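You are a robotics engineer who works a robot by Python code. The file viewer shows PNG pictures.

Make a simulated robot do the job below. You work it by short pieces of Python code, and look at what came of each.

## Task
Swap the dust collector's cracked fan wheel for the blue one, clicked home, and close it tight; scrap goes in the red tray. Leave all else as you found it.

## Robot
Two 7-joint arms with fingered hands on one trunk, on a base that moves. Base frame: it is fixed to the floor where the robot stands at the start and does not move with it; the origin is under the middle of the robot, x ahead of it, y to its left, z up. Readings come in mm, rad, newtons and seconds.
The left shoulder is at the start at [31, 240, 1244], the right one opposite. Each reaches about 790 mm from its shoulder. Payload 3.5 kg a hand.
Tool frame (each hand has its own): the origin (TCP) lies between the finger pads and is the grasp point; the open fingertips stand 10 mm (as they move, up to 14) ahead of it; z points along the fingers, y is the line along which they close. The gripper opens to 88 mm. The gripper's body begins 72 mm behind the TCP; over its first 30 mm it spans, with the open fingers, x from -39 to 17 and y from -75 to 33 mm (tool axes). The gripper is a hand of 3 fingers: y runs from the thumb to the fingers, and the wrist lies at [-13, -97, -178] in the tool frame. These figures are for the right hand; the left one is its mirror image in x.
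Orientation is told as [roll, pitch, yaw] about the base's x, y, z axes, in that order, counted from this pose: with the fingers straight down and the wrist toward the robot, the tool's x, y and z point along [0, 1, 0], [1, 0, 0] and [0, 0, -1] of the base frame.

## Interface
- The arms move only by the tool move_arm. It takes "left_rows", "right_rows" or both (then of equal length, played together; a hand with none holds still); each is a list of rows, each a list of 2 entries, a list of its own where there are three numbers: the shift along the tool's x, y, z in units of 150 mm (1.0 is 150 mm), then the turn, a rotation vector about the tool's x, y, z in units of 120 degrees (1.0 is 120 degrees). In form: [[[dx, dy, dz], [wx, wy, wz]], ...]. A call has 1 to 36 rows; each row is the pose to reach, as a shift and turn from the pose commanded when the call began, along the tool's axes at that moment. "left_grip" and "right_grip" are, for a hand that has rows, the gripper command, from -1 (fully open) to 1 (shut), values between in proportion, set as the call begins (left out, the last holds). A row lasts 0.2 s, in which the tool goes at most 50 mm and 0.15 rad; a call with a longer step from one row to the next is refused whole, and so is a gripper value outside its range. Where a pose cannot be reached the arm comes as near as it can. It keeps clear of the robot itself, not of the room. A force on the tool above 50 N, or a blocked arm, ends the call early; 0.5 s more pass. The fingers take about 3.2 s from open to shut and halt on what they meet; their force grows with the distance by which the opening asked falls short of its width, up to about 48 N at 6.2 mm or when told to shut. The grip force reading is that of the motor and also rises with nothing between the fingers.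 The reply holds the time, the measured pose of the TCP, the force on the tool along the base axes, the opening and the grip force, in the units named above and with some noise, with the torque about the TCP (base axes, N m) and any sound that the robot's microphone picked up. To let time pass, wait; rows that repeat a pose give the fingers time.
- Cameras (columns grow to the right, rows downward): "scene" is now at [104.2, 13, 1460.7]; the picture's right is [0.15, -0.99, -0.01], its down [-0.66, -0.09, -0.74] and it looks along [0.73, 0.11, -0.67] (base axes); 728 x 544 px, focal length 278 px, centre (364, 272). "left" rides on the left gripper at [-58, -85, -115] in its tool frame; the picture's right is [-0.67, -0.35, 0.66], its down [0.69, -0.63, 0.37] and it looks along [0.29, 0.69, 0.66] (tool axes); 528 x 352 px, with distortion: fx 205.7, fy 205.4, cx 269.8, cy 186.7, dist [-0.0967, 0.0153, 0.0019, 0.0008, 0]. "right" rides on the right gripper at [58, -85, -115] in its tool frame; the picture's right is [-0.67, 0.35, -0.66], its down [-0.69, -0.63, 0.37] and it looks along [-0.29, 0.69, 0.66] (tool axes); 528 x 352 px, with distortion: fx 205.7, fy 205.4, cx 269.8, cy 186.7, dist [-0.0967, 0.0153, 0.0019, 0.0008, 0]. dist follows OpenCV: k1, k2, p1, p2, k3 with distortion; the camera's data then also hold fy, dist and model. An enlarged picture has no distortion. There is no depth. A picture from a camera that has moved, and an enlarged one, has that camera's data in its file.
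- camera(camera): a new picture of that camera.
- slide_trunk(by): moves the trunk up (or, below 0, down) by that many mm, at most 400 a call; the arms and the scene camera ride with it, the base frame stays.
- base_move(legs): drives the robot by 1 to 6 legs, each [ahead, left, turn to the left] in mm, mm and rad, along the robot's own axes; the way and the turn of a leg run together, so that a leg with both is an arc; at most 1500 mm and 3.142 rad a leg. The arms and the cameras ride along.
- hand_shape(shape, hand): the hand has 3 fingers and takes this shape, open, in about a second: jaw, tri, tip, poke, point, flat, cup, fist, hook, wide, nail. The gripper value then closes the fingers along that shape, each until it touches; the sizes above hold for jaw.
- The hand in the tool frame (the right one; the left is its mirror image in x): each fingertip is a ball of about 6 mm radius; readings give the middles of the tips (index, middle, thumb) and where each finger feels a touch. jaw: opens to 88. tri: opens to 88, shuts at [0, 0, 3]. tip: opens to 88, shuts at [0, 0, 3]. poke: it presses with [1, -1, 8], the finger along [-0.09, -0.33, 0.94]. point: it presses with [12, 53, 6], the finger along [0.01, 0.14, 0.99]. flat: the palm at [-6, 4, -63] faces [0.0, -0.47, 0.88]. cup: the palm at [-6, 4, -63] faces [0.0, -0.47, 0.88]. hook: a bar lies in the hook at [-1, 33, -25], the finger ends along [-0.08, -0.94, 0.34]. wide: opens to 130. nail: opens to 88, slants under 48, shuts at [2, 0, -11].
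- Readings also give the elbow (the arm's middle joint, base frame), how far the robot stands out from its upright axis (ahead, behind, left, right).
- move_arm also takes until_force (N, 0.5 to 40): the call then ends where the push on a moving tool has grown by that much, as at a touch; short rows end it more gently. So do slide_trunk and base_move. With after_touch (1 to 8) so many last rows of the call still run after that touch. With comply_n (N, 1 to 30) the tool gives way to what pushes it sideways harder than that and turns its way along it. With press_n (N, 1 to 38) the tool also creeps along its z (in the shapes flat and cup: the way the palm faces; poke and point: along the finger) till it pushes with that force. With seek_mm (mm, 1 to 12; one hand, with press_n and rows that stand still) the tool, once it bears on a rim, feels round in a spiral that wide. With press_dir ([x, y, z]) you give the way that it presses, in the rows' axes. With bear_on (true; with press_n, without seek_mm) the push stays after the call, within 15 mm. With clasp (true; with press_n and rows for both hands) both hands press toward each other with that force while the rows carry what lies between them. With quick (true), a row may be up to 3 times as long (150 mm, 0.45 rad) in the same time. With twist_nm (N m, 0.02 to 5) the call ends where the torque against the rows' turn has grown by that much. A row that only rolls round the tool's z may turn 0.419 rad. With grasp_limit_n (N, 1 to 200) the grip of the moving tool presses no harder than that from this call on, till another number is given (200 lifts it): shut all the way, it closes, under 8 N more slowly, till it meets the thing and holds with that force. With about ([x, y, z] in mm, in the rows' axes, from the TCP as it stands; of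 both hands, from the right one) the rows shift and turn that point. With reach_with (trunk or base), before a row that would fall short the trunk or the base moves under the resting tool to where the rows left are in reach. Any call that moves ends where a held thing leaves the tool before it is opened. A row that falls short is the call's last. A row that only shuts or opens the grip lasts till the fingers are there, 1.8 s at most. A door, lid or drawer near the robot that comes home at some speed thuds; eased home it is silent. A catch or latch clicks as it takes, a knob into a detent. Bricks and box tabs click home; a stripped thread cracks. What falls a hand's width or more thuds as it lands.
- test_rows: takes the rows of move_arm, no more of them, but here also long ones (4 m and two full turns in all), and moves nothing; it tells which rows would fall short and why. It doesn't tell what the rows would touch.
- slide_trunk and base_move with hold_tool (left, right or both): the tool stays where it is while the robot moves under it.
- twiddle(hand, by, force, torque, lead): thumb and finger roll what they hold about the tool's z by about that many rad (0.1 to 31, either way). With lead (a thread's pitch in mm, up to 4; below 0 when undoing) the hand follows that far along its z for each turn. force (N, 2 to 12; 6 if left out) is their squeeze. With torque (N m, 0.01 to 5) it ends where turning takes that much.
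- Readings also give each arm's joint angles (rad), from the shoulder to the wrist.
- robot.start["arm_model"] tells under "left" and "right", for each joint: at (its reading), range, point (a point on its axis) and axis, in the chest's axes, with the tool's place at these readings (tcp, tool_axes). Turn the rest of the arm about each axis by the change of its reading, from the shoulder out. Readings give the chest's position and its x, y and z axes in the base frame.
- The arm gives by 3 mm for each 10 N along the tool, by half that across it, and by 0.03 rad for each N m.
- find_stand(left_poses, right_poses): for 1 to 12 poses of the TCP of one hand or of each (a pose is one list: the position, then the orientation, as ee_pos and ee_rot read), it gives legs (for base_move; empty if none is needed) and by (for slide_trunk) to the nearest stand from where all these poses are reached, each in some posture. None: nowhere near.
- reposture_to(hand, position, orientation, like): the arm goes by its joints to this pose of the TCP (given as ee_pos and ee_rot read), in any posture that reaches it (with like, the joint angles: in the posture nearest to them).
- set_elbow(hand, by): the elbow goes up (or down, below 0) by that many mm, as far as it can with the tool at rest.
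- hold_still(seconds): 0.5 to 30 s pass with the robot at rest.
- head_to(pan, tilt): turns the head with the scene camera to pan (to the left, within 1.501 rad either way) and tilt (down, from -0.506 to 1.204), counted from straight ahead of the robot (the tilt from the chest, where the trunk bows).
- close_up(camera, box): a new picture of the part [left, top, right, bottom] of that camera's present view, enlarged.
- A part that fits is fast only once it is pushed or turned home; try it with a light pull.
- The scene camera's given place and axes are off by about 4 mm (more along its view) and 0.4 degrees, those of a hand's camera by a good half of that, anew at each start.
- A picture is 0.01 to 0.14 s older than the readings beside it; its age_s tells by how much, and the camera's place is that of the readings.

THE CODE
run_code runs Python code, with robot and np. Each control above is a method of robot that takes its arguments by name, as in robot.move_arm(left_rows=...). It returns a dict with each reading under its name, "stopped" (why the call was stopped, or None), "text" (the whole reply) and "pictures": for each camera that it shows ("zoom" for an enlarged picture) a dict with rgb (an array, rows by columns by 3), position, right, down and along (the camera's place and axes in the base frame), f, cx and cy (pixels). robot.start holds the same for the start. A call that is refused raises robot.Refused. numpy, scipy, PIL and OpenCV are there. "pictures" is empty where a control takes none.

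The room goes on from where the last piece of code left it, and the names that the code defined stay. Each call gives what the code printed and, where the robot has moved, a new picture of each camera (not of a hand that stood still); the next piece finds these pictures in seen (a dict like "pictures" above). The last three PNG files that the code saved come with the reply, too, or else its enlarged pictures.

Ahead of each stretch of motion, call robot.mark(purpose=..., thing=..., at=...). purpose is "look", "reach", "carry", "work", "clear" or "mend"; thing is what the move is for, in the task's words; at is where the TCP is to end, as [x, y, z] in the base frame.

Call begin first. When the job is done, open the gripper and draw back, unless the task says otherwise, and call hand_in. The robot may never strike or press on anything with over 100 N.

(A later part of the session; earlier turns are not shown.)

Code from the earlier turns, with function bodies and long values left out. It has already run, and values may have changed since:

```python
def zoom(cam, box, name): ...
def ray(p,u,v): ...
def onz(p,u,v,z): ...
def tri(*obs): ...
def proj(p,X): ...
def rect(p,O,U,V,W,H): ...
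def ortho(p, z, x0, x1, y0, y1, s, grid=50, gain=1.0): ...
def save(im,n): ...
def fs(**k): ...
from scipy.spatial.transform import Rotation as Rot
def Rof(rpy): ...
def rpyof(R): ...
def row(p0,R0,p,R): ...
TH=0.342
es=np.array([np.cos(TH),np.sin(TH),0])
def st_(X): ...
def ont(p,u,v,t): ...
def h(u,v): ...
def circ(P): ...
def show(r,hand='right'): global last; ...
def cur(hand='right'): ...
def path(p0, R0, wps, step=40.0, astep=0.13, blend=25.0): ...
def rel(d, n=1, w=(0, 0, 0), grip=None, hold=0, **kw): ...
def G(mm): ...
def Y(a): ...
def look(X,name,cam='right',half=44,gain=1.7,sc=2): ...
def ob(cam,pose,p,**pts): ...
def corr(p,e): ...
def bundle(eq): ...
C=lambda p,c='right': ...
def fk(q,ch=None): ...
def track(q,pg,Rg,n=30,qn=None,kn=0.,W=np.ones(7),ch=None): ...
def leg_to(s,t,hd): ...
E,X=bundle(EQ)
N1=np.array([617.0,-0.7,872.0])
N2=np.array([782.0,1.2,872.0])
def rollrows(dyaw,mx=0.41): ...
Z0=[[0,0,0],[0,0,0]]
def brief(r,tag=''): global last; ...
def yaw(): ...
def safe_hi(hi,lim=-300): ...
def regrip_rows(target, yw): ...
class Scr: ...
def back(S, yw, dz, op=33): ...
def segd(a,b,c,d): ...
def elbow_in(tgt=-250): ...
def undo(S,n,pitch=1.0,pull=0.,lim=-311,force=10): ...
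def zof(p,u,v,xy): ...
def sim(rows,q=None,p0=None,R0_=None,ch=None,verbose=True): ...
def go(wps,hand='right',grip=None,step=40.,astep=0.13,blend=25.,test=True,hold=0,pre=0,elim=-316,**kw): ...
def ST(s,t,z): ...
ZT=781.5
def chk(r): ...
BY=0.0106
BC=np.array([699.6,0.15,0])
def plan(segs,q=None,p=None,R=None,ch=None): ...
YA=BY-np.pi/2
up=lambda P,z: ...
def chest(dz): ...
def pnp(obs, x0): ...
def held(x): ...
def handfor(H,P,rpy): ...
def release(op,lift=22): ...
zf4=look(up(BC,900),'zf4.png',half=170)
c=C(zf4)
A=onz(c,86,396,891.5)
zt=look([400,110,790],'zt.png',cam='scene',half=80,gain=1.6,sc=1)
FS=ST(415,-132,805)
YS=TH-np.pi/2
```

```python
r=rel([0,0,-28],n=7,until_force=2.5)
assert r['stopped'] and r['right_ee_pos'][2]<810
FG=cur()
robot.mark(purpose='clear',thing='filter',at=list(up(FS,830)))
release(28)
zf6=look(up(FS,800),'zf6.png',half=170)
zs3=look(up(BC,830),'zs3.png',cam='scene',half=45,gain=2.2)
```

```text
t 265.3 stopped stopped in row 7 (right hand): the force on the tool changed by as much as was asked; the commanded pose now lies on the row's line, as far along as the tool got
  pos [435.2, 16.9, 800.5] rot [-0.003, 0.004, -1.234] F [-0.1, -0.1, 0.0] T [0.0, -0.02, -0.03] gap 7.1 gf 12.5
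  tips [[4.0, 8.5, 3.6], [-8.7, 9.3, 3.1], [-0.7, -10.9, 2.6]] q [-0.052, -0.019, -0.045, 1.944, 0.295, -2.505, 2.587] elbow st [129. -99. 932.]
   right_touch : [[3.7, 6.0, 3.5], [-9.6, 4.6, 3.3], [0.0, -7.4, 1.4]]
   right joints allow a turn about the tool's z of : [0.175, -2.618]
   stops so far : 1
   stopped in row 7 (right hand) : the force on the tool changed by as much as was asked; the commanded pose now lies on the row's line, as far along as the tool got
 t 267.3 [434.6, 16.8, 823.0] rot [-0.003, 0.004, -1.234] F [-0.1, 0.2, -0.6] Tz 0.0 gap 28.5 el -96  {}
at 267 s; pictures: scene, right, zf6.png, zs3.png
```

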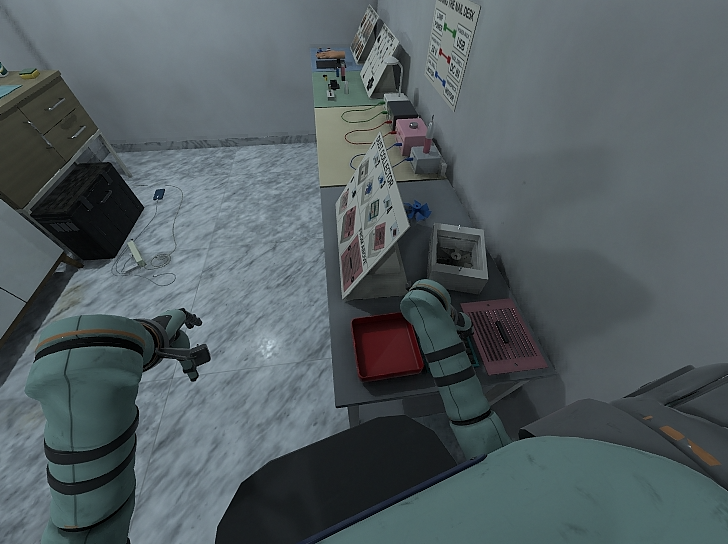

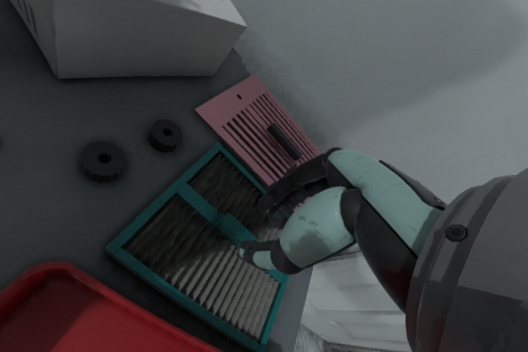

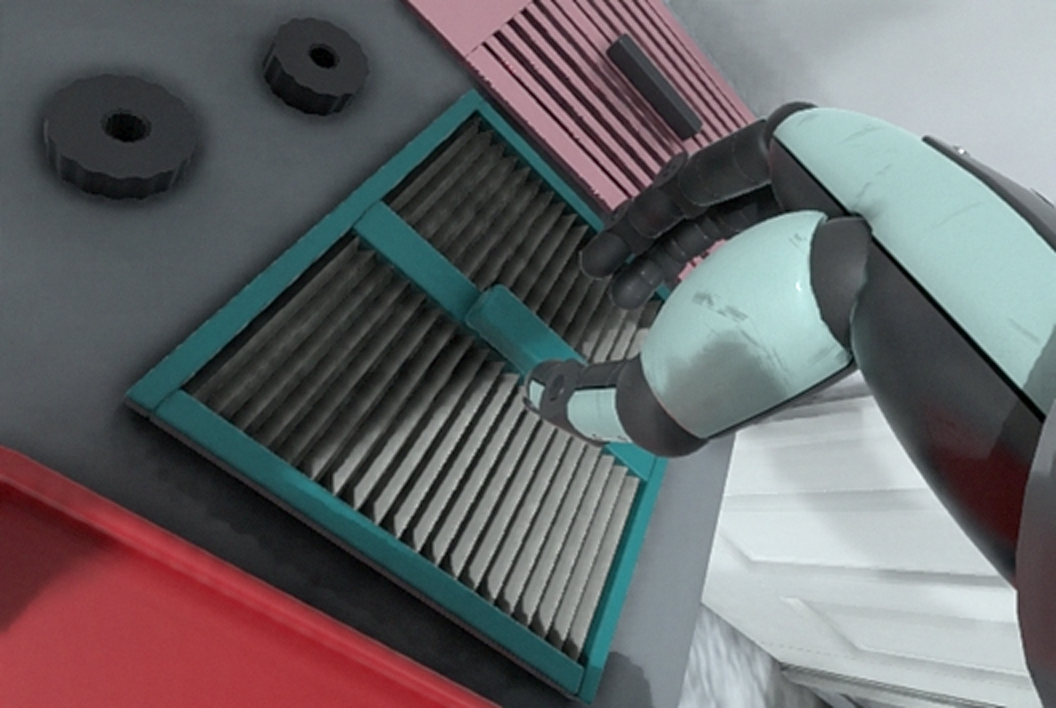

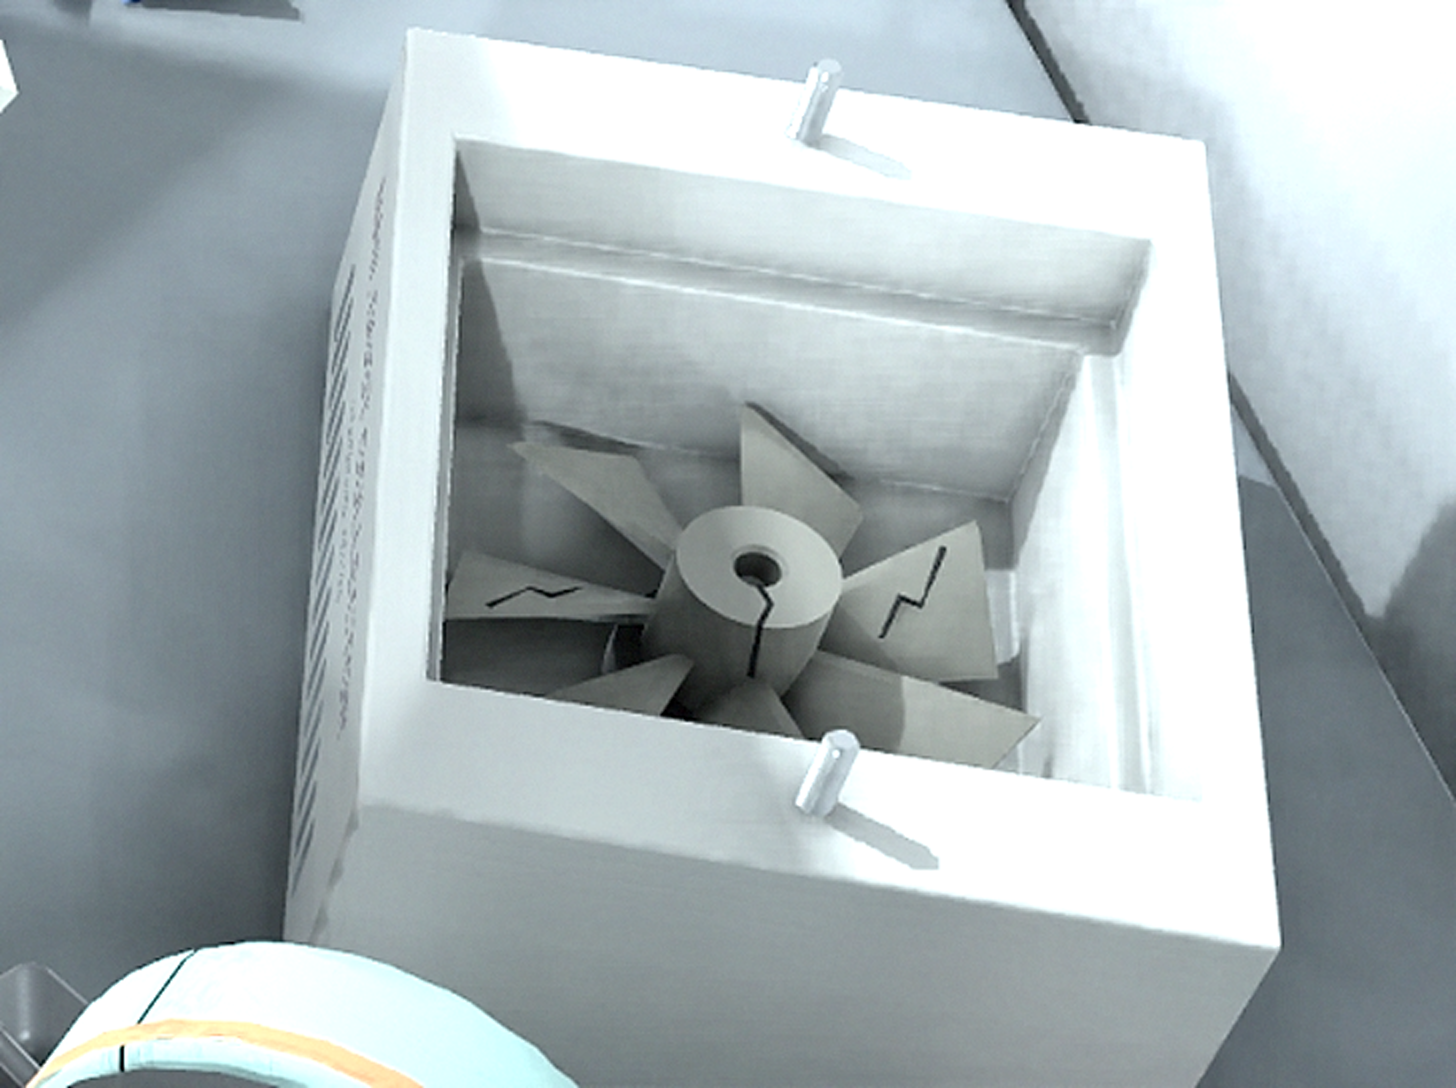

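```python
cs3=dict(C(zs3,'scene'));d=np.mean(np.array([[841,739],[828,66]])-proj(cs3,[N1,N2]),0);print(d);cs3['cx']+=d[0];cs3['cy']+=d[1]
HUB=zof(cs3,759,566,BC);print(HUB,np.linalg.norm(onz(cs3,676,556,HUB[2])-onz(cs3,842,577,HUB[2])))
robot.mark(purpose='reach',thing='cracked fan wheel',at=[699.6,0.2,827])
chk(show(robot.hand_shape(shape='tri',hand='right')))
chk(go([(ST(440,-150,880),Y(-1.0)),(ST(540,-200,900),Y(-0.55)),(up(BC,897),Y(-0.1)),(up(BC,858),Y(0.0))],grip=G(44),blend=18,astep=0.145))
zo1=look(HUB+[0,0,8],'zo1.png',half=66)
```

```text
[-4.754  0.399]
[699.527  -0.117 823.546] 29.85658944598359
t 268.2 stopped None
  pos [434.6, 16.8, 822.8] rot [-0.003, 0.004, -1.234] F [0.0, 0.0, 0.1] T [0.01, 0.01, 0.01] gap 81.4 gf 0.1
  tips [[8.0, 48.8, 2.5], [-7.8, 48.5, 2.8], [-0.1, -49.1, 1.3]] q [-0.037, -0.035, -0.03, 2.009, 0.353, -2.621, 2.613] elbow st [132. -96. 931.]
   stops so far : 1
sim: min elbow t -290 wrist t -214 placard 137 elbow z 933 |q6| -2.68 q4 1.43 q2 -0.01 end [ 0.345  0.827 -0.195  1.426  0.787 -1.314  1.148] [ 287. -289. 1046.]
t 271.7 stopped None
  pos [702.5, 0.1, 857.4] rot [-0.004, -0.002, 0.005] F [0.1, -0.1, -0.4] T [-0.02, 0.01, -0.02] gap 44.1 gf 0.1
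  tips [[7.5, 27.6, 3.3], [-8.1, 27.7, 3.2], [-0.1, -28.1, 2.1]] q [0.335, 0.808, -0.157, 1.438, 0.777, -1.333, 1.124] elbow st [ 284. -287. 1038.]
   right joints allow a turn about the tool's z of : [1.745, -1.571]
   stops so far : 1
at 272 s; pictures: scene, right, zo1.png
```

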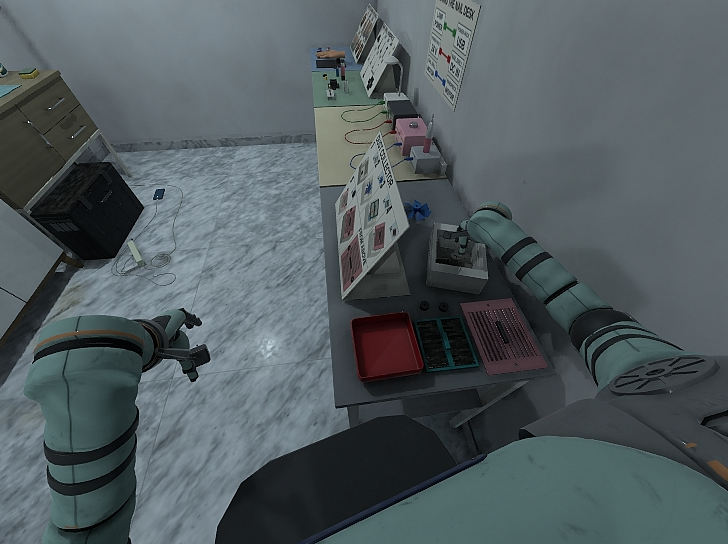

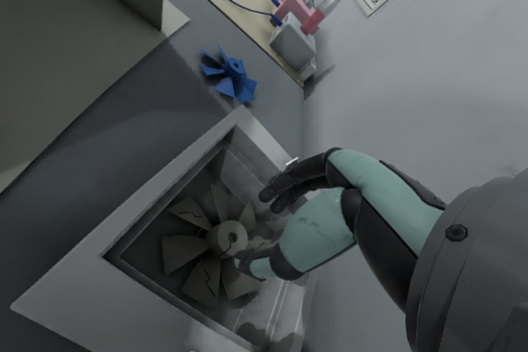

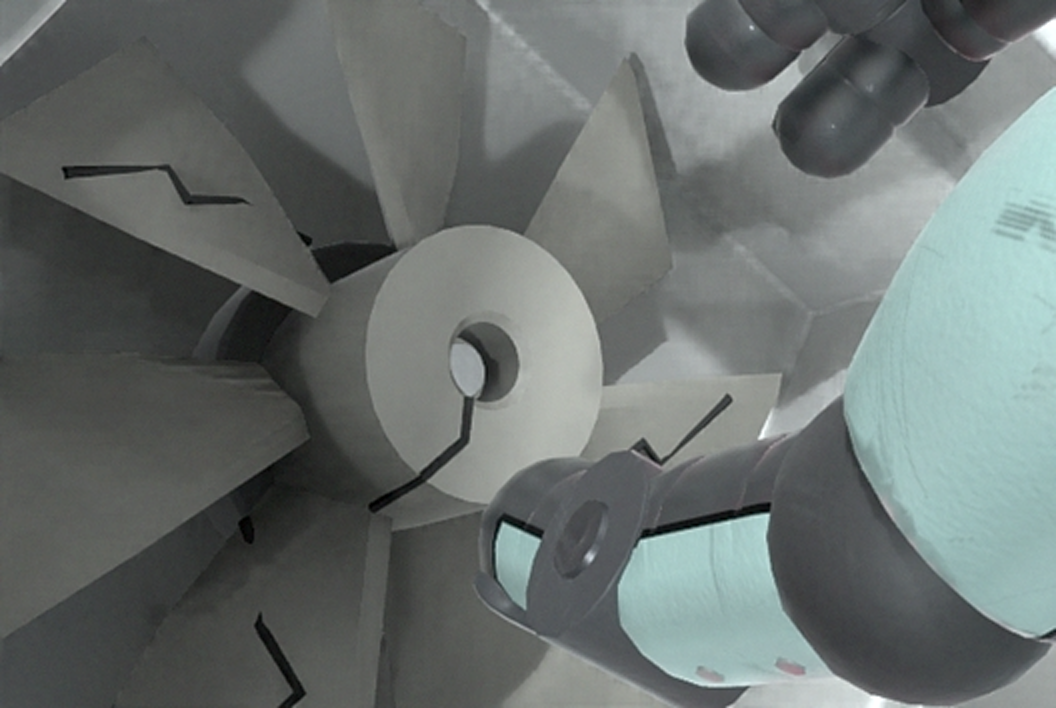

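```python
c=C(zo1)
HUB,e=tri((cs3,759,566),(c,487,360));print(HUB,e)
print(circ([onz(c,*uv,HUB[2]) for uv in [(470,224),(530,239),(580,291),(602,370),(594,435),(470,500),(420,478),(378,420),(365,350),(378,288),(415,244)]]))
print('shaft tip',zof(c,463,367,HUB))
def oncyl(p,u,v,xy,r):
    o,d=ray(p,u,v);a=d[:2]@d[:2];b=2*d[:2]@(o[:2]-xy[:2]);cc=(o[:2]-xy[:2])@(o[:2]-xy[:2])-r*r
    return o+d*(-b-np.sqrt(b*b-4*a*cc))/2/a
for uv in [(311,440),(318,317),(390,519),(268,365)]:print(uv,oncyl(c,*uv,HUB,15))
```

```text
[699.381   0.135 823.499] [0.2718799196500397, 0.2718799196500018]
(array([699.526,   0.101]), np.float64(14.960667175140179), np.float64(0.14695587167934254))
shaft tip [699.572   0.404 818.297]
(311, 440) [686.405   7.661 809.654]
(318, 317) [697.177  14.972 810.269]
(390, 519) [685.234  -4.854 809.342]
(268, 365) [693.645  13.995 800.886]
at 272 s; pictures: none, as the robot has not moved
```

```python
HUB=np.array([699.5,0.1,823.5])
chk(go([(up(HUB,819.8),Y(0.0))],step=14))
robot.mark(purpose='work',thing='cracked fan wheel',at=[699.5,0.1,845])
show(robot.move_arm(right_rows=[Z0,Z0],right_grip=1,grasp_limit_n=26))
zo2=look(HUB,'zo2.png',half=66)
rel([0,0,9],n=6,until_force=22,hold=2)
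zo3=look(HUB,'zo3.png',half=66)
zs4=look(up(BC,830),'zs4.png',cam='scene',half=55,gain=1.6,sc=1)
print(proj(C(zs4,'scene'),[N1,N2,X['NLb']]))
```

```text
sim: min elbow t -284 wrist t -215 placard 176 elbow z 1029 |q6| -1.31 q4 1.34 q2 0.76 end [ 0.34   0.761 -0.199  1.336  0.695 -1.212  1.099] [ 285. -277. 1029.]
t 272.7 stopped None
  pos [699.9, -1.4, 819.6] rot [-0.003, 0.0, -0.004] F [1.0, -0.1, 0.2] T [0.01, 0.0, -0.02] gap 44.1 gf 0.0
  tips [[7.5, 27.6, 3.3], [-8.1, 27.7, 3.2], [-0.1, -28.1, 2.1]] q [0.328, 0.763, -0.19, 1.351, 0.693, -1.22, 1.105] elbow st [ 279. -275. 1028.]
   right joints allow a turn about the tool's z of : [1.571, -1.396]
   stops so far : 1
t 274.4 stopped None
  pos [698.3, -1.0, 819.2] rot [-0.003, -0.002, -0.003] F [1.6, -0.7, 0.3] T [0.05, 0.0, 0.02] gap 19.6 gf 19.5
  tips [[8.5, 17.0, 4.3], [-8.6, 15.7, 3.1], [-1.5, -17.1, 1.6]] q [0.325, 0.763, -0.188, 1.354, 0.691, -1.218, 1.105] elbow st [ 279. -275. 1028.]
   left_mean force : [-0.09, 0.09, 0.11]
   right_mean force : [0.52, -0.36, -0.04]
   right_touch : [[6.2, 13.8, 4.6], [-6.3, 12.8, 2.9], [0.4, -14.0, 2.3]]
   right joints allow a turn about the tool's z of : [1.571, -1.396]
   stops so far : 1
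t 276.1 stopped None
  pos [699.1, -1.7, 828.6] rot [-0.004, 0.0, -0.004] F [1.8, -1.7, -1.1] T [-0.02, -0.03, 0.0] gap 17.4 gf 26.2
  tips [[9.5, 15.9, 3.5], [-7.1, 15.0, 3.2], [0.1, -17.2, 3.1]] q [0.323, 0.771, -0.178, 1.381, 0.709, -1.251, 1.114] elbow st [ 281. -283. 1030.]
   left_mean force : [0.7, 0.15, -0.04]
   right_mean force : [1.73, -2.31, -1.07]
   right_touch : [[8.3, 13.1, 3.3], [-5.7, 11.9, 4.7], [1.2, -14.4, 1.6]]
   right joints allow a turn about the tool's z of : [1.571, -1.571]
   heard : pop
   stops so far : 1
[[411.495 351.758]
 [406.308  74.634]
 [178.828 477.322]]
at 276 s; pictures: scene, right, zo2.png, zo3.png, zs4.png
```

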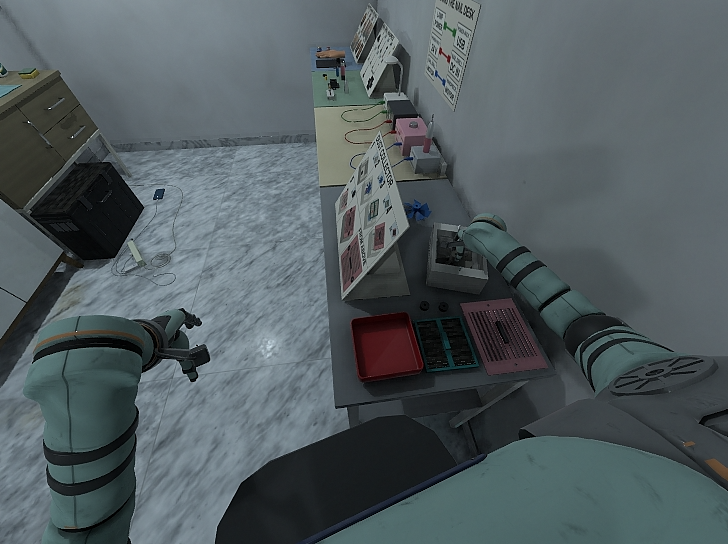

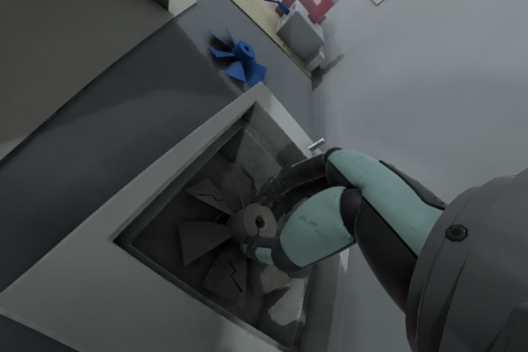

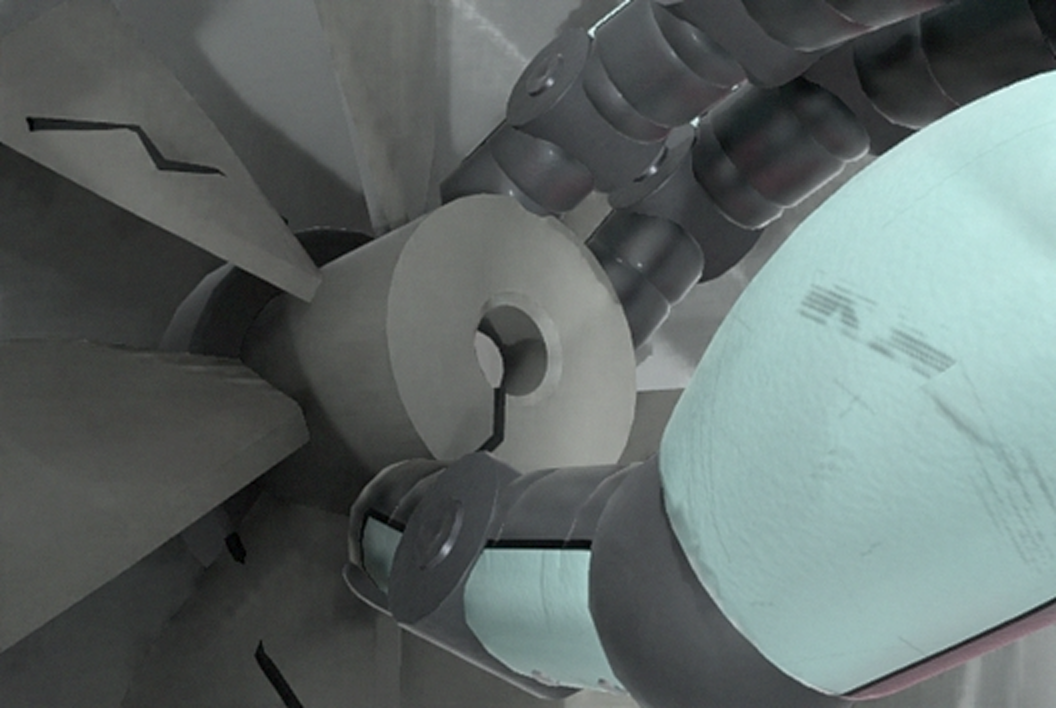

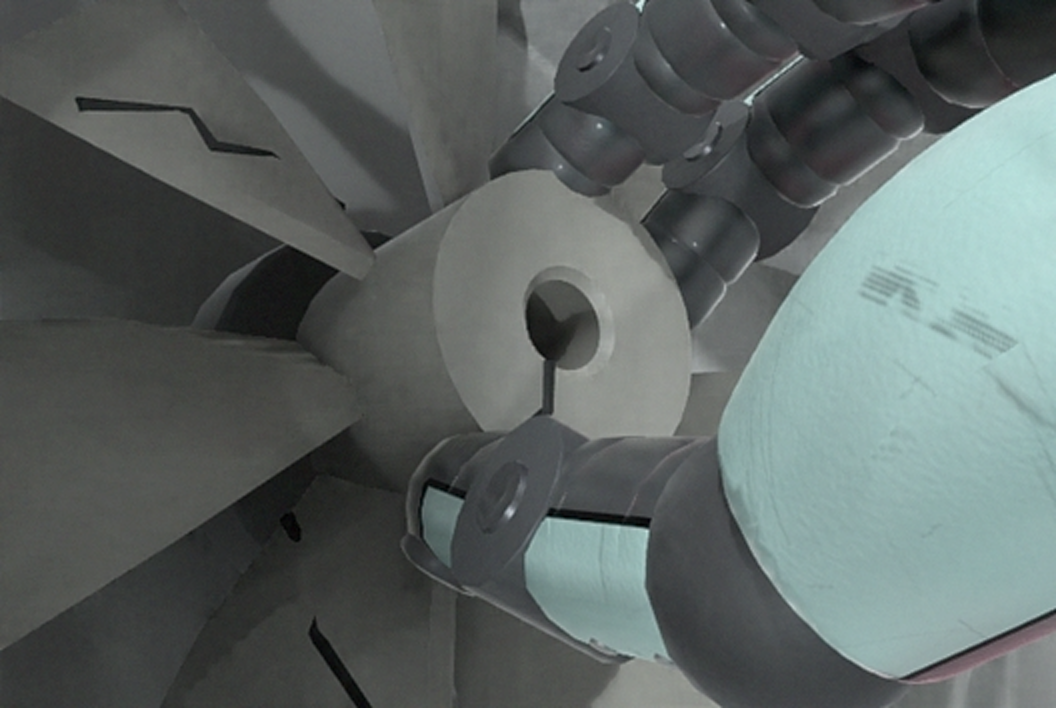

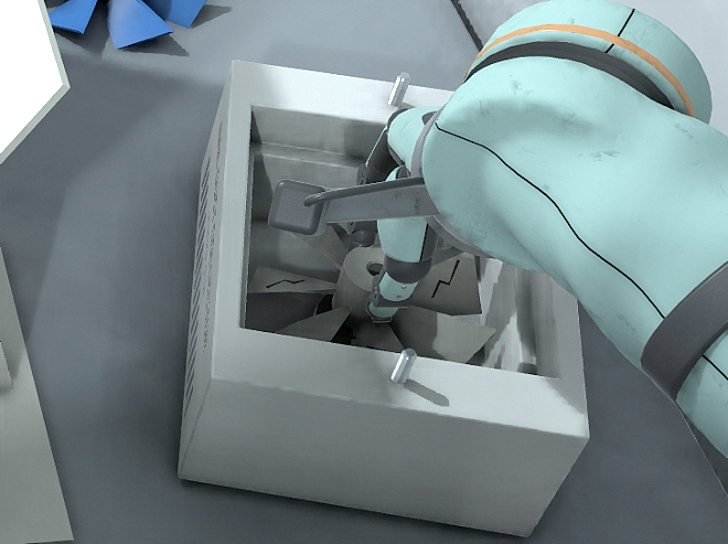

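```python
TR=np.array([392.,160,808])
robot.mark(purpose='carry',thing='cracked fan wheel',at=list(TR))
chk(rel([0.5,-0.3,16],n=3,until_force=12))
for yw in [0.2,0.5,0.8]:
    w=[(up(HUB,912),Y(0.0)),(ST(510,-170,910),Y(0.0)),(up(TR,880),Y(yw)),(up(TR,820),Y(yw))]
    plan([w]);print(robot.test_rows(right_rows=path(*cur(),w))['text'][:200])
```

```text
t 277.2 stopped None
  pos [696.7, -1.6, 844.6] rot [-0.003, 0.0, -0.004] F [0.9, -0.6, -0.6] T [-0.01, 0.01, -0.01] gap 18.7 gf 18.2
  tips [[8.2, 17.3, 4.1], [-7.3, 14.1, 3.0], [3.1, -18.5, 1.4]] q [0.321, 0.789, -0.159, 1.424, 0.745, -1.306, 1.126] elbow st [ 282. -284. 1034.]
   right_touch : [[7.0, 14.3, 4.0], [-5.0, 11.4, 4.3], [4.8, -13.9, 2.3]]
   right joints allow a turn about the tool's z of : [1.745, -1.571]
   stops so far : 1
sim: min elbow t -314 wrist t -214 placard 168 elbow z 956 |q6| -2.14 q4 1.46 q2 0.45 end [ 0.064  0.509 -0.715  2.152  0.388 -1.893  1.79 ] [ 188. -229.  962.]
every row is in reach
right fingertips at the last pose, as now bent (base frame): [[409.0, 172.0, 817.0], [409.0, 157.0, 818.0], [375.0, 160.0, 818.0]]
sim: min elbow t -314 wrist t -214 placard 168 elbow z 975 |q6| -1.88 q4 1.46 q2 0.60 end [ 0.047  0.617 -0.692  2.183  0.415 -1.615  1.447] [ 190. -259.  977.]
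every row is in reach
right fingertips at the last pose, as now bent (base frame): [[405.0, 176.0, 817.0], [409.0, 161.0, 818.0], [376.0, 155.0, 818.0]]
sim: min elbow t -314 wrist t -214 placard 168 elbow z 991 |q6| -1.83 q4 1.46 q2 0.70 end [ 0.033  0.696 -0.64   2.18   0.524 -1.368  1.061] [ 191. -280.  991.]
every row is in reach
right fingertips at the last pose, as now bent (base frame): [[400.0, 178.0, 817.0], [408.0, 166.0, 818.0], [379.0, 150.0, 818.0]]
at 277 s; pictures: scene, right
```

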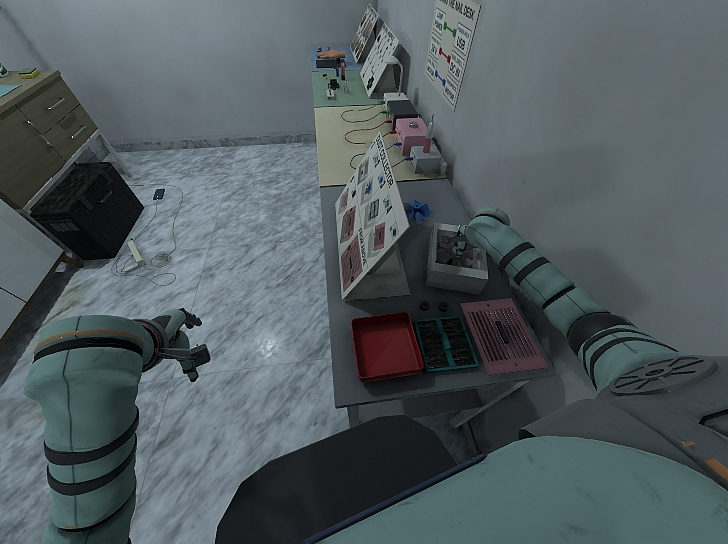

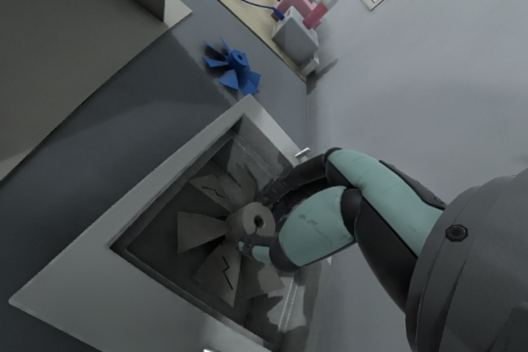

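```python
chk(go([(up(HUB,865)+[0,-2,0],Y(-0.08)),(up(HUB,916)+[0,-2,0],Y(-0.3)),(ST(505,-170,912),Y(-0.25)),(up(TR,885),Y(0.2)),(up(TR,826),Y(0.2))],blend=18,grasp_limit_n=13))
zo4=look(up(TR,810),'zo4.png',half=170)
zs5=look(up(BC,825),'zs5.png',cam='scene',half=45,gain=2.2)
```

```text
sim: min elbow t -282 wrist t -209 placard 144 elbow z 955 |q6| -2.19 q4 1.45 q2 0.44 end [ 0.073  0.515 -0.716  2.17   0.412 -1.922  1.805] [ 191. -230.  963.]
t 280.9 stopped None
  pos [394.1, 160.4, 824.8] rot [0.002, -0.003, 0.201] F [0.1, -0.7, -0.8] T [-0.06, -0.02, -0.01] gap 19.9 gf 9.4
  tips [[6.7, 17.3, 3.8], [-8.6, 14.5, 2.6], [0.1, -17.5, 1.4]] q [0.079, 0.524, -0.719, 2.173, 0.415, -1.92, 1.812] elbow st [ 196. -230.  963.]
   right_touch : [[5.0, 14.1, 4.0], [-5.5, 12.3, 2.3], [1.0, -14.7, 2.4]]
   right joints allow a turn about the tool's z of : [0.873, -1.571]
   stops so far : 1
at 281 s; pictures: scene, right, zo4.png, zs5.png
```

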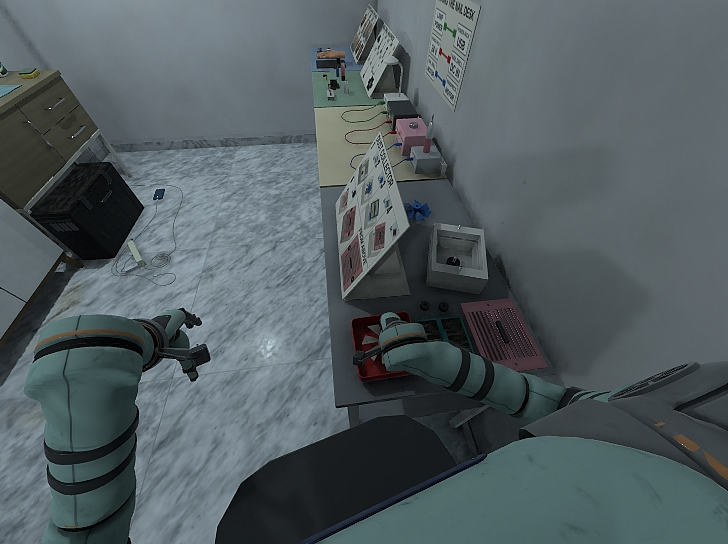

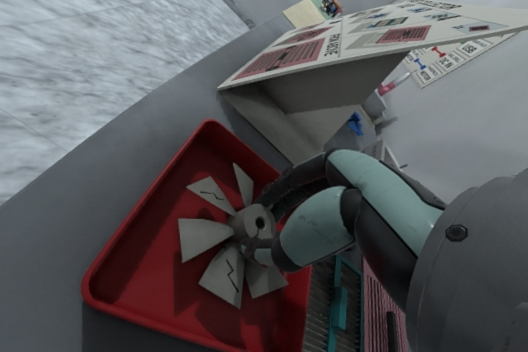

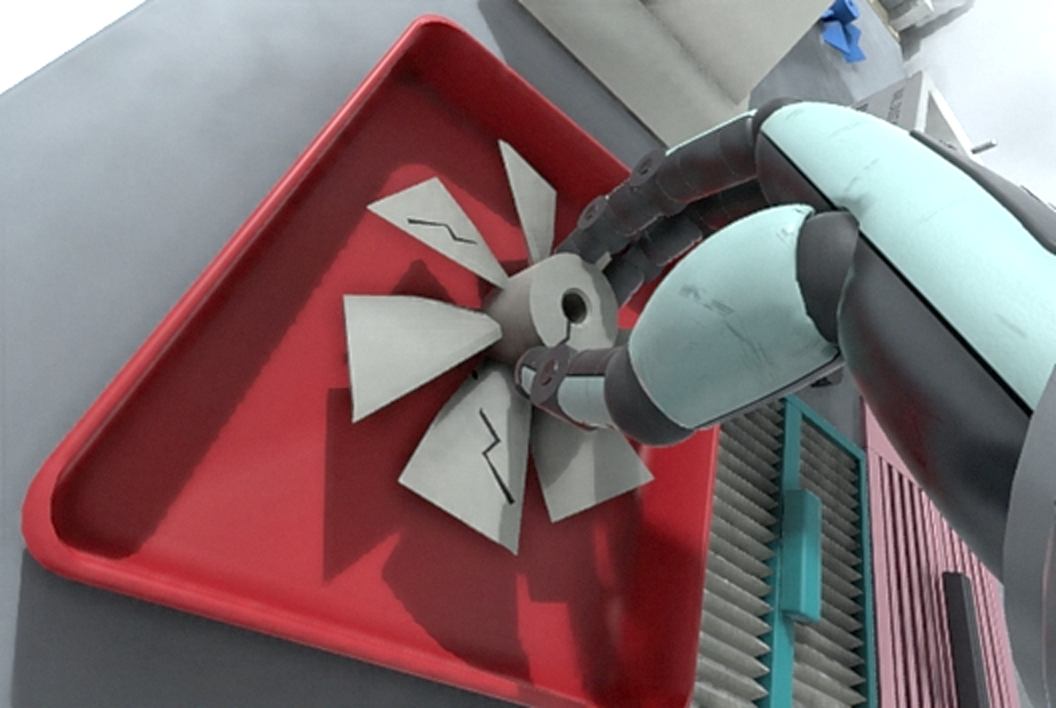

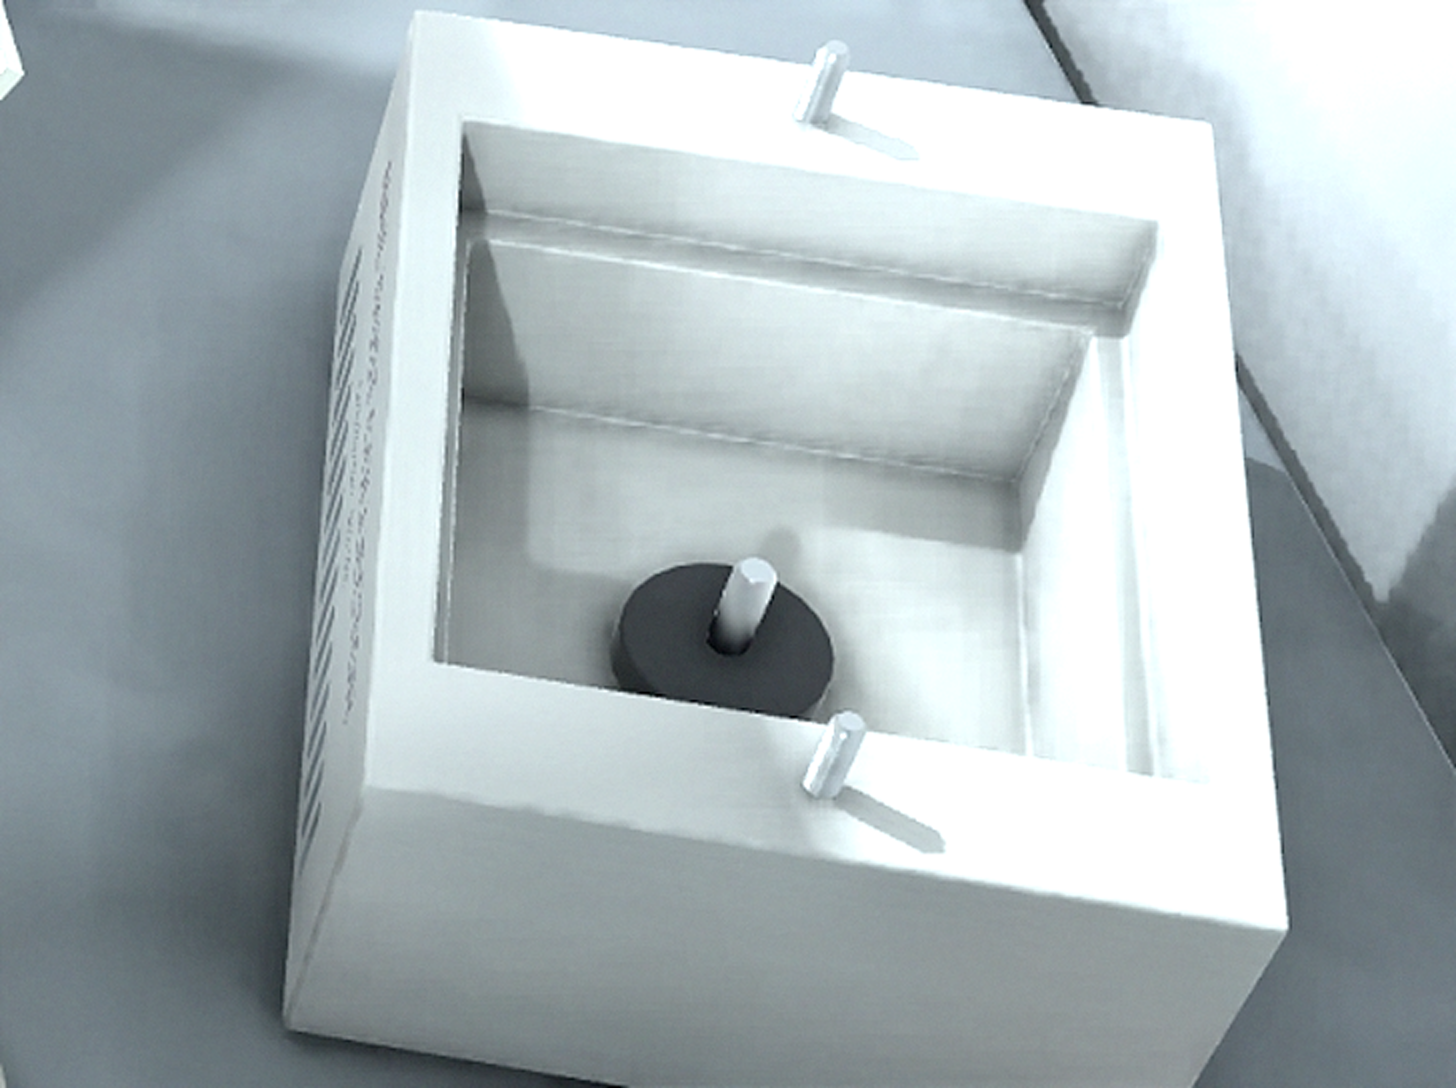

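```python
r=rel([0,0,-26],n=6,until_force=2.5)
assert r['stopped'] and r['right_ee_pos'][2]<812
robot.mark(purpose='clear',thing='cracked fan wheel',at=list(up(TR,830)))
release(46)
zo5=look(up(TR,800),'zo5.png',half=170)
def chest(dz):
    sh=0.2*abs(dz)+0.001*dz*dz;hd=0.558
    return (np.array([-0.5+sh*np.cos(hd),125.7+sh*np.sin(hd),1244.2+dz]),Rot.from_euler('xyz',[0,0.0517+sh*0.00328,hd]).as_matrix())
def boxclear(q,ch=None):
    pts=fk(q,ch)[2];Rb=Rot.from_euler('z',BY).as_matrix();out=[]
    for a,b,ra,rb in [(pts[1],pts[3],65,58),(pts[3],pts[5],55,45)]:
        for u in np.linspace(0,1,25):
            x=a+u*(b-a);l=Rb.T@(x-up(BC,800));d=np.linalg.norm(np.maximum(np.abs(l)-[97.5,74.5,56],0))
            d=min(d,np.linalg.norm(x-N1),np.linalg.norm(x-N2),x[2]-812 if x@es>290 else 999)
            out.append(d-(ra+u*(rb-ra)))
    return round(min(out))
def trunk_sim(q,p,R,a,b):
    for dz in np.linspace(a,b,25):q,e=track(q,p,R,n=1,ch=chest(dz))
    print('trunk',b,q,e.round(),'clear',boxclear(q,chest(b)),'sh',st_(fk(q,chest(b))[2][1]).round());return q
W=np.array([930.,134.8,805.3]);RW=Rof([0,-0.1,0.2])
I1=ST(780,-205,905)
q,p,R=plan([[(up(TR,880),Y(0.1)),(ST(480,-170,900),Y(-0.1)),(ST(600,-215,905),Rof([0,-0.05,0.0])),(I1,RW)]])
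q=trunk_sim(q,p,R,-10,-260)
for P in [ST(850,-195,895),ST(890,-190,860),up(W,830),up(W,802)]:
    q,p,R=plan([[(P,RW)]],q,p,R,chest(-260));print('clear',boxclear(q,chest(-260)))
```

```text
t 282.7 stopped stopped in row 6 (right hand): the force on the tool changed by as much as was asked; the commanded pose now lies on the row's line, as far along as the tool got
  pos [393.6, 161.3, 808.1] rot [0.004, -0.003, 0.201] F [-0.3, 0.0, 0.4] T [0.04, 0.01, 0.01] gap 20.2 gf 10.9
  tips [[7.4, 17.0, 4.3], [-8.6, 14.5, 2.6], [0.1, -17.5, 1.4]] q [0.086, 0.541, -0.757, 2.122, 0.379, -1.852, 1.831] elbow st [ 195. -234.  966.]
   right_touch : [[7.4, 11.9, 4.0], [-6.1, 12.0, 2.4], [1.2, -12.7, 2.0]]
   right joints allow a turn about the tool's z of : [1.047, -1.571]
   stops so far : 1
   stopped in row 6 (right hand) : the force on the tool changed by as much as was asked; the commanded pose now lies on the row's line, as far along as the tool got
 t 284.7 [394.3, 161.5, 828.7] rot [0.004, -0.001, 0.203] F [-0.5, 0.3, -0.6] Tz 0.01 gap 45.7 el -232  {}
sim: min elbow t -315 wrist t -201 placard 159 elbow z 951 |q6| -2.22 q4 0.89 q2 0.41 end [ 0.766  0.748 -0.293  0.887  0.828 -1.009  0.669] [ 380. -225. 1092.]
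trunk -260 [ 0.943  1.305  0.118  1.677  1.51  -1.905  1.184] [ 449. -307.  915.] clear 45 sh [261. -77. 969.]
sim: min elbow t -294 wrist t -198 placard 149 elbow z 912 |q6| -1.88 q4 1.36 q2 1.16 end [ 1.221  1.161 -0.058  1.359  1.315 -1.799  0.99 ] [ 498. -258.  914.]
clear 17
sim: min elbow t -245 wrist t -189 placard 143 elbow z 909 |q6| -1.71 q4 1.15 q2 1.07 end [ 1.306  1.067 -0.128  1.147  1.166 -1.622  0.844] [ 517. -230.  909.]
clear 8
sim: min elbow t -217 wrist t -184 placard 143 elbow z 909 |q6| -1.54 q4 0.93 q2 0.99 end [ 1.396  0.99  -0.189  0.926  1.06  -1.45   0.713] [ 533. -202.  912.]
clear -1
sim: min elbow t -204 wrist t -181 placard 155 elbow z 899 |q6| -1.38 q4 0.93 q2 0.97 end [ 1.347  0.975 -0.195  0.926  1.035 -1.383  0.704] [ 529. -204.  899.]
clear -13
at 285 s; pictures: scene, right, zo5.png
```

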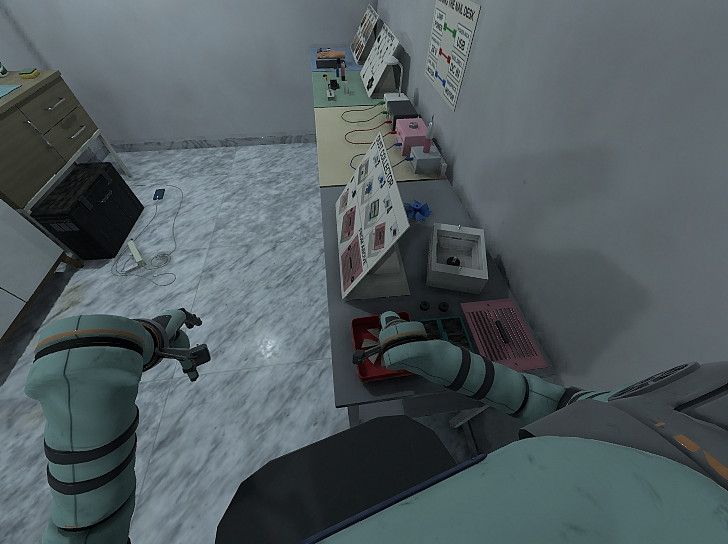

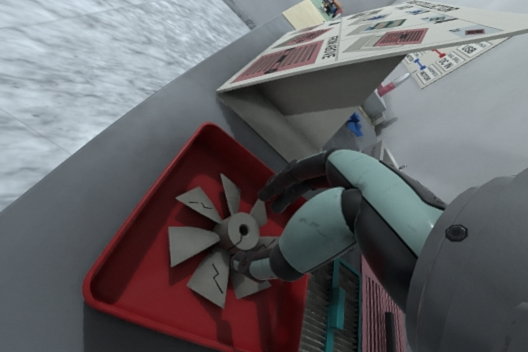

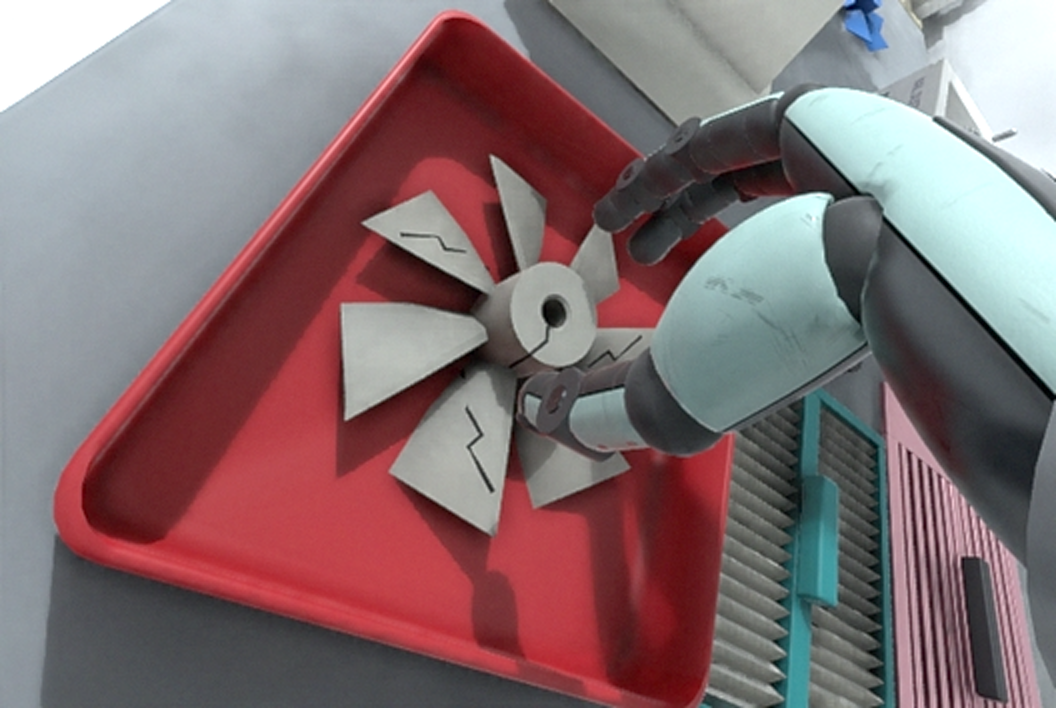

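```python
wp=[(up(TR,880),Y(0.05)),(ST(480,-155,900),Y(-0.3)),(ST(600,-205,905),Rof([0,-0.05,-0.15])),(I1,RW)]
q,p,R=plan([wp])
for tz in [-215,-235]:
    q1=trunk_sim(q,p,R,-10,tz);p1,R1=p,R
    for P in [ST(890,-190,860),up(W,802)]:
        q1,p1,R1=plan([[(P,RW)]],q1,p1,R1,chest(tz));print('clear',boxclear(q1,chest(tz)))
robot.mark(purpose='reach',thing='blue fan wheel',at=[930,135,803])
chk(go(wp,blend=18,step=45))
zw3=look(W,'zw3.png',half=88)
zb3=look(up(BC,800),'zb3.png',half=200,gain=2.2)
r=chk(show(robot.slide_trunk(by=-210,hold_tool='right')));print(r['chest position'],r['chest axes'],st_(fk(r['right_joint angles'])[2][1]),r['left_ee_pos'],r['trunk travel left (down, up)'],chest(-220))
```

```text
sim: min elbow t -286 wrist t -201 placard 141 elbow z 946 |q6| -2.27 q4 0.89 q2 0.35 end [ 0.764  0.743 -0.28   0.887  0.822 -1.013  0.664] [ 379. -225. 1091.]
trunk -215 [ 0.885  1.156  0.036  1.589  1.328 -1.788  1.084] [ 431. -294.  933.] clear 63 sh [ 231.  -84. 1019.]
sim: min elbow t -279 wrist t -198 placard 143 elbow z 931 |q6| -1.73 q4 0.94 q2 0.94 end [ 1.261  0.938 -0.171  0.944  1.025 -1.424  0.711] [ 500. -209.  948.]
clear 43
sim: min elbow t -199 wrist t -185 placard 144 elbow z 948 |q6| -1.34 q4 0.55 q2 0.83 end [ 1.39   0.826 -0.249  0.548  0.916 -1.107  0.492] [ 520. -166.  959.]
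clear 44
trunk -235 [ 0.912  1.213  0.076  1.632  1.404 -1.85   1.128] [ 440. -299.  923.] clear 53 sh [244. -81. 997.]
sim: min elbow t -285 wrist t -198 placard 143 elbow z 918 |q6| -1.80 q4 1.04 q2 0.99 end [ 1.275  0.99  -0.144  1.042  1.08  -1.519  0.77 ] [ 507. -218.  929.]
clear 26
sim: min elbow t -210 wrist t -185 placard 144 elbow z 926 |q6| -1.45 q4 0.75 q2 0.89 end [ 1.353  0.892 -0.215  0.749  0.959 -1.248  0.601] [ 522. -185.  928.]
clear 14
sim: min elbow t -286 wrist t -201 placard 141 elbow z 946 |q6| -2.27 q4 0.89 q2 0.35 end [ 0.764  0.743 -0.28   0.887  0.822 -1.013  0.664] [ 379. -225. 1091.]
t 289.1 stopped None
  pos [803.3, 67.8, 903.8] rot [0.003, -0.096, 0.198] F [0.4, -0.3, 0.0] T [0.0, 0.0, 0.01] gap 45.7 gf 0.1
  tips [[7.7, 29.3, 4.0], [-7.6, 29.0, 2.7], [0.0, -31.1, 2.5]] q [0.738, 0.749, -0.258, 0.939, 0.819, -1.047, 0.688] elbow st [ 377. -227. 1087.]
   right joints allow a turn about the tool's z of : [1.047, -0.698]
   stops so far : 1
t 292.9 stopped None
  pos [802.9, 68.0, 906.3] rot [0.004, -0.098, 0.198] F [-0.6, -0.4, 0.3] T [0.0, 0.03, -0.03] gap 45.7 gf 0.0
  tips [[7.7, 29.3, 4.0], [-7.6, 29.0, 2.7], [0.0, -31.1, 2.5]] q [0.934, 1.173, 0.026, 1.573, 1.375, -1.845, 1.103] elbow st [ 432. -292.  925.]
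   stops so far : 1
[72.7, 168.6, 1008.6] [[0.801, 0.5021, -0.3261], [-0.5308, 0.8475, 0.0012], [0.277, 0.1721, 0.9453]] [228.875 -86.619 999.149] [234.4, 475.0, 696.6] [-101.0, 354.0] (array([  77.884,  174.625, 1024.2  ]), array([[ 0.795, -0.529,  0.295],
       [ 0.497,  0.848,  0.184],
       [-0.347,  0.   ,  0.938]]))
at 293 s; pictures: scene, right, left, zw3.png, zb3.png
```

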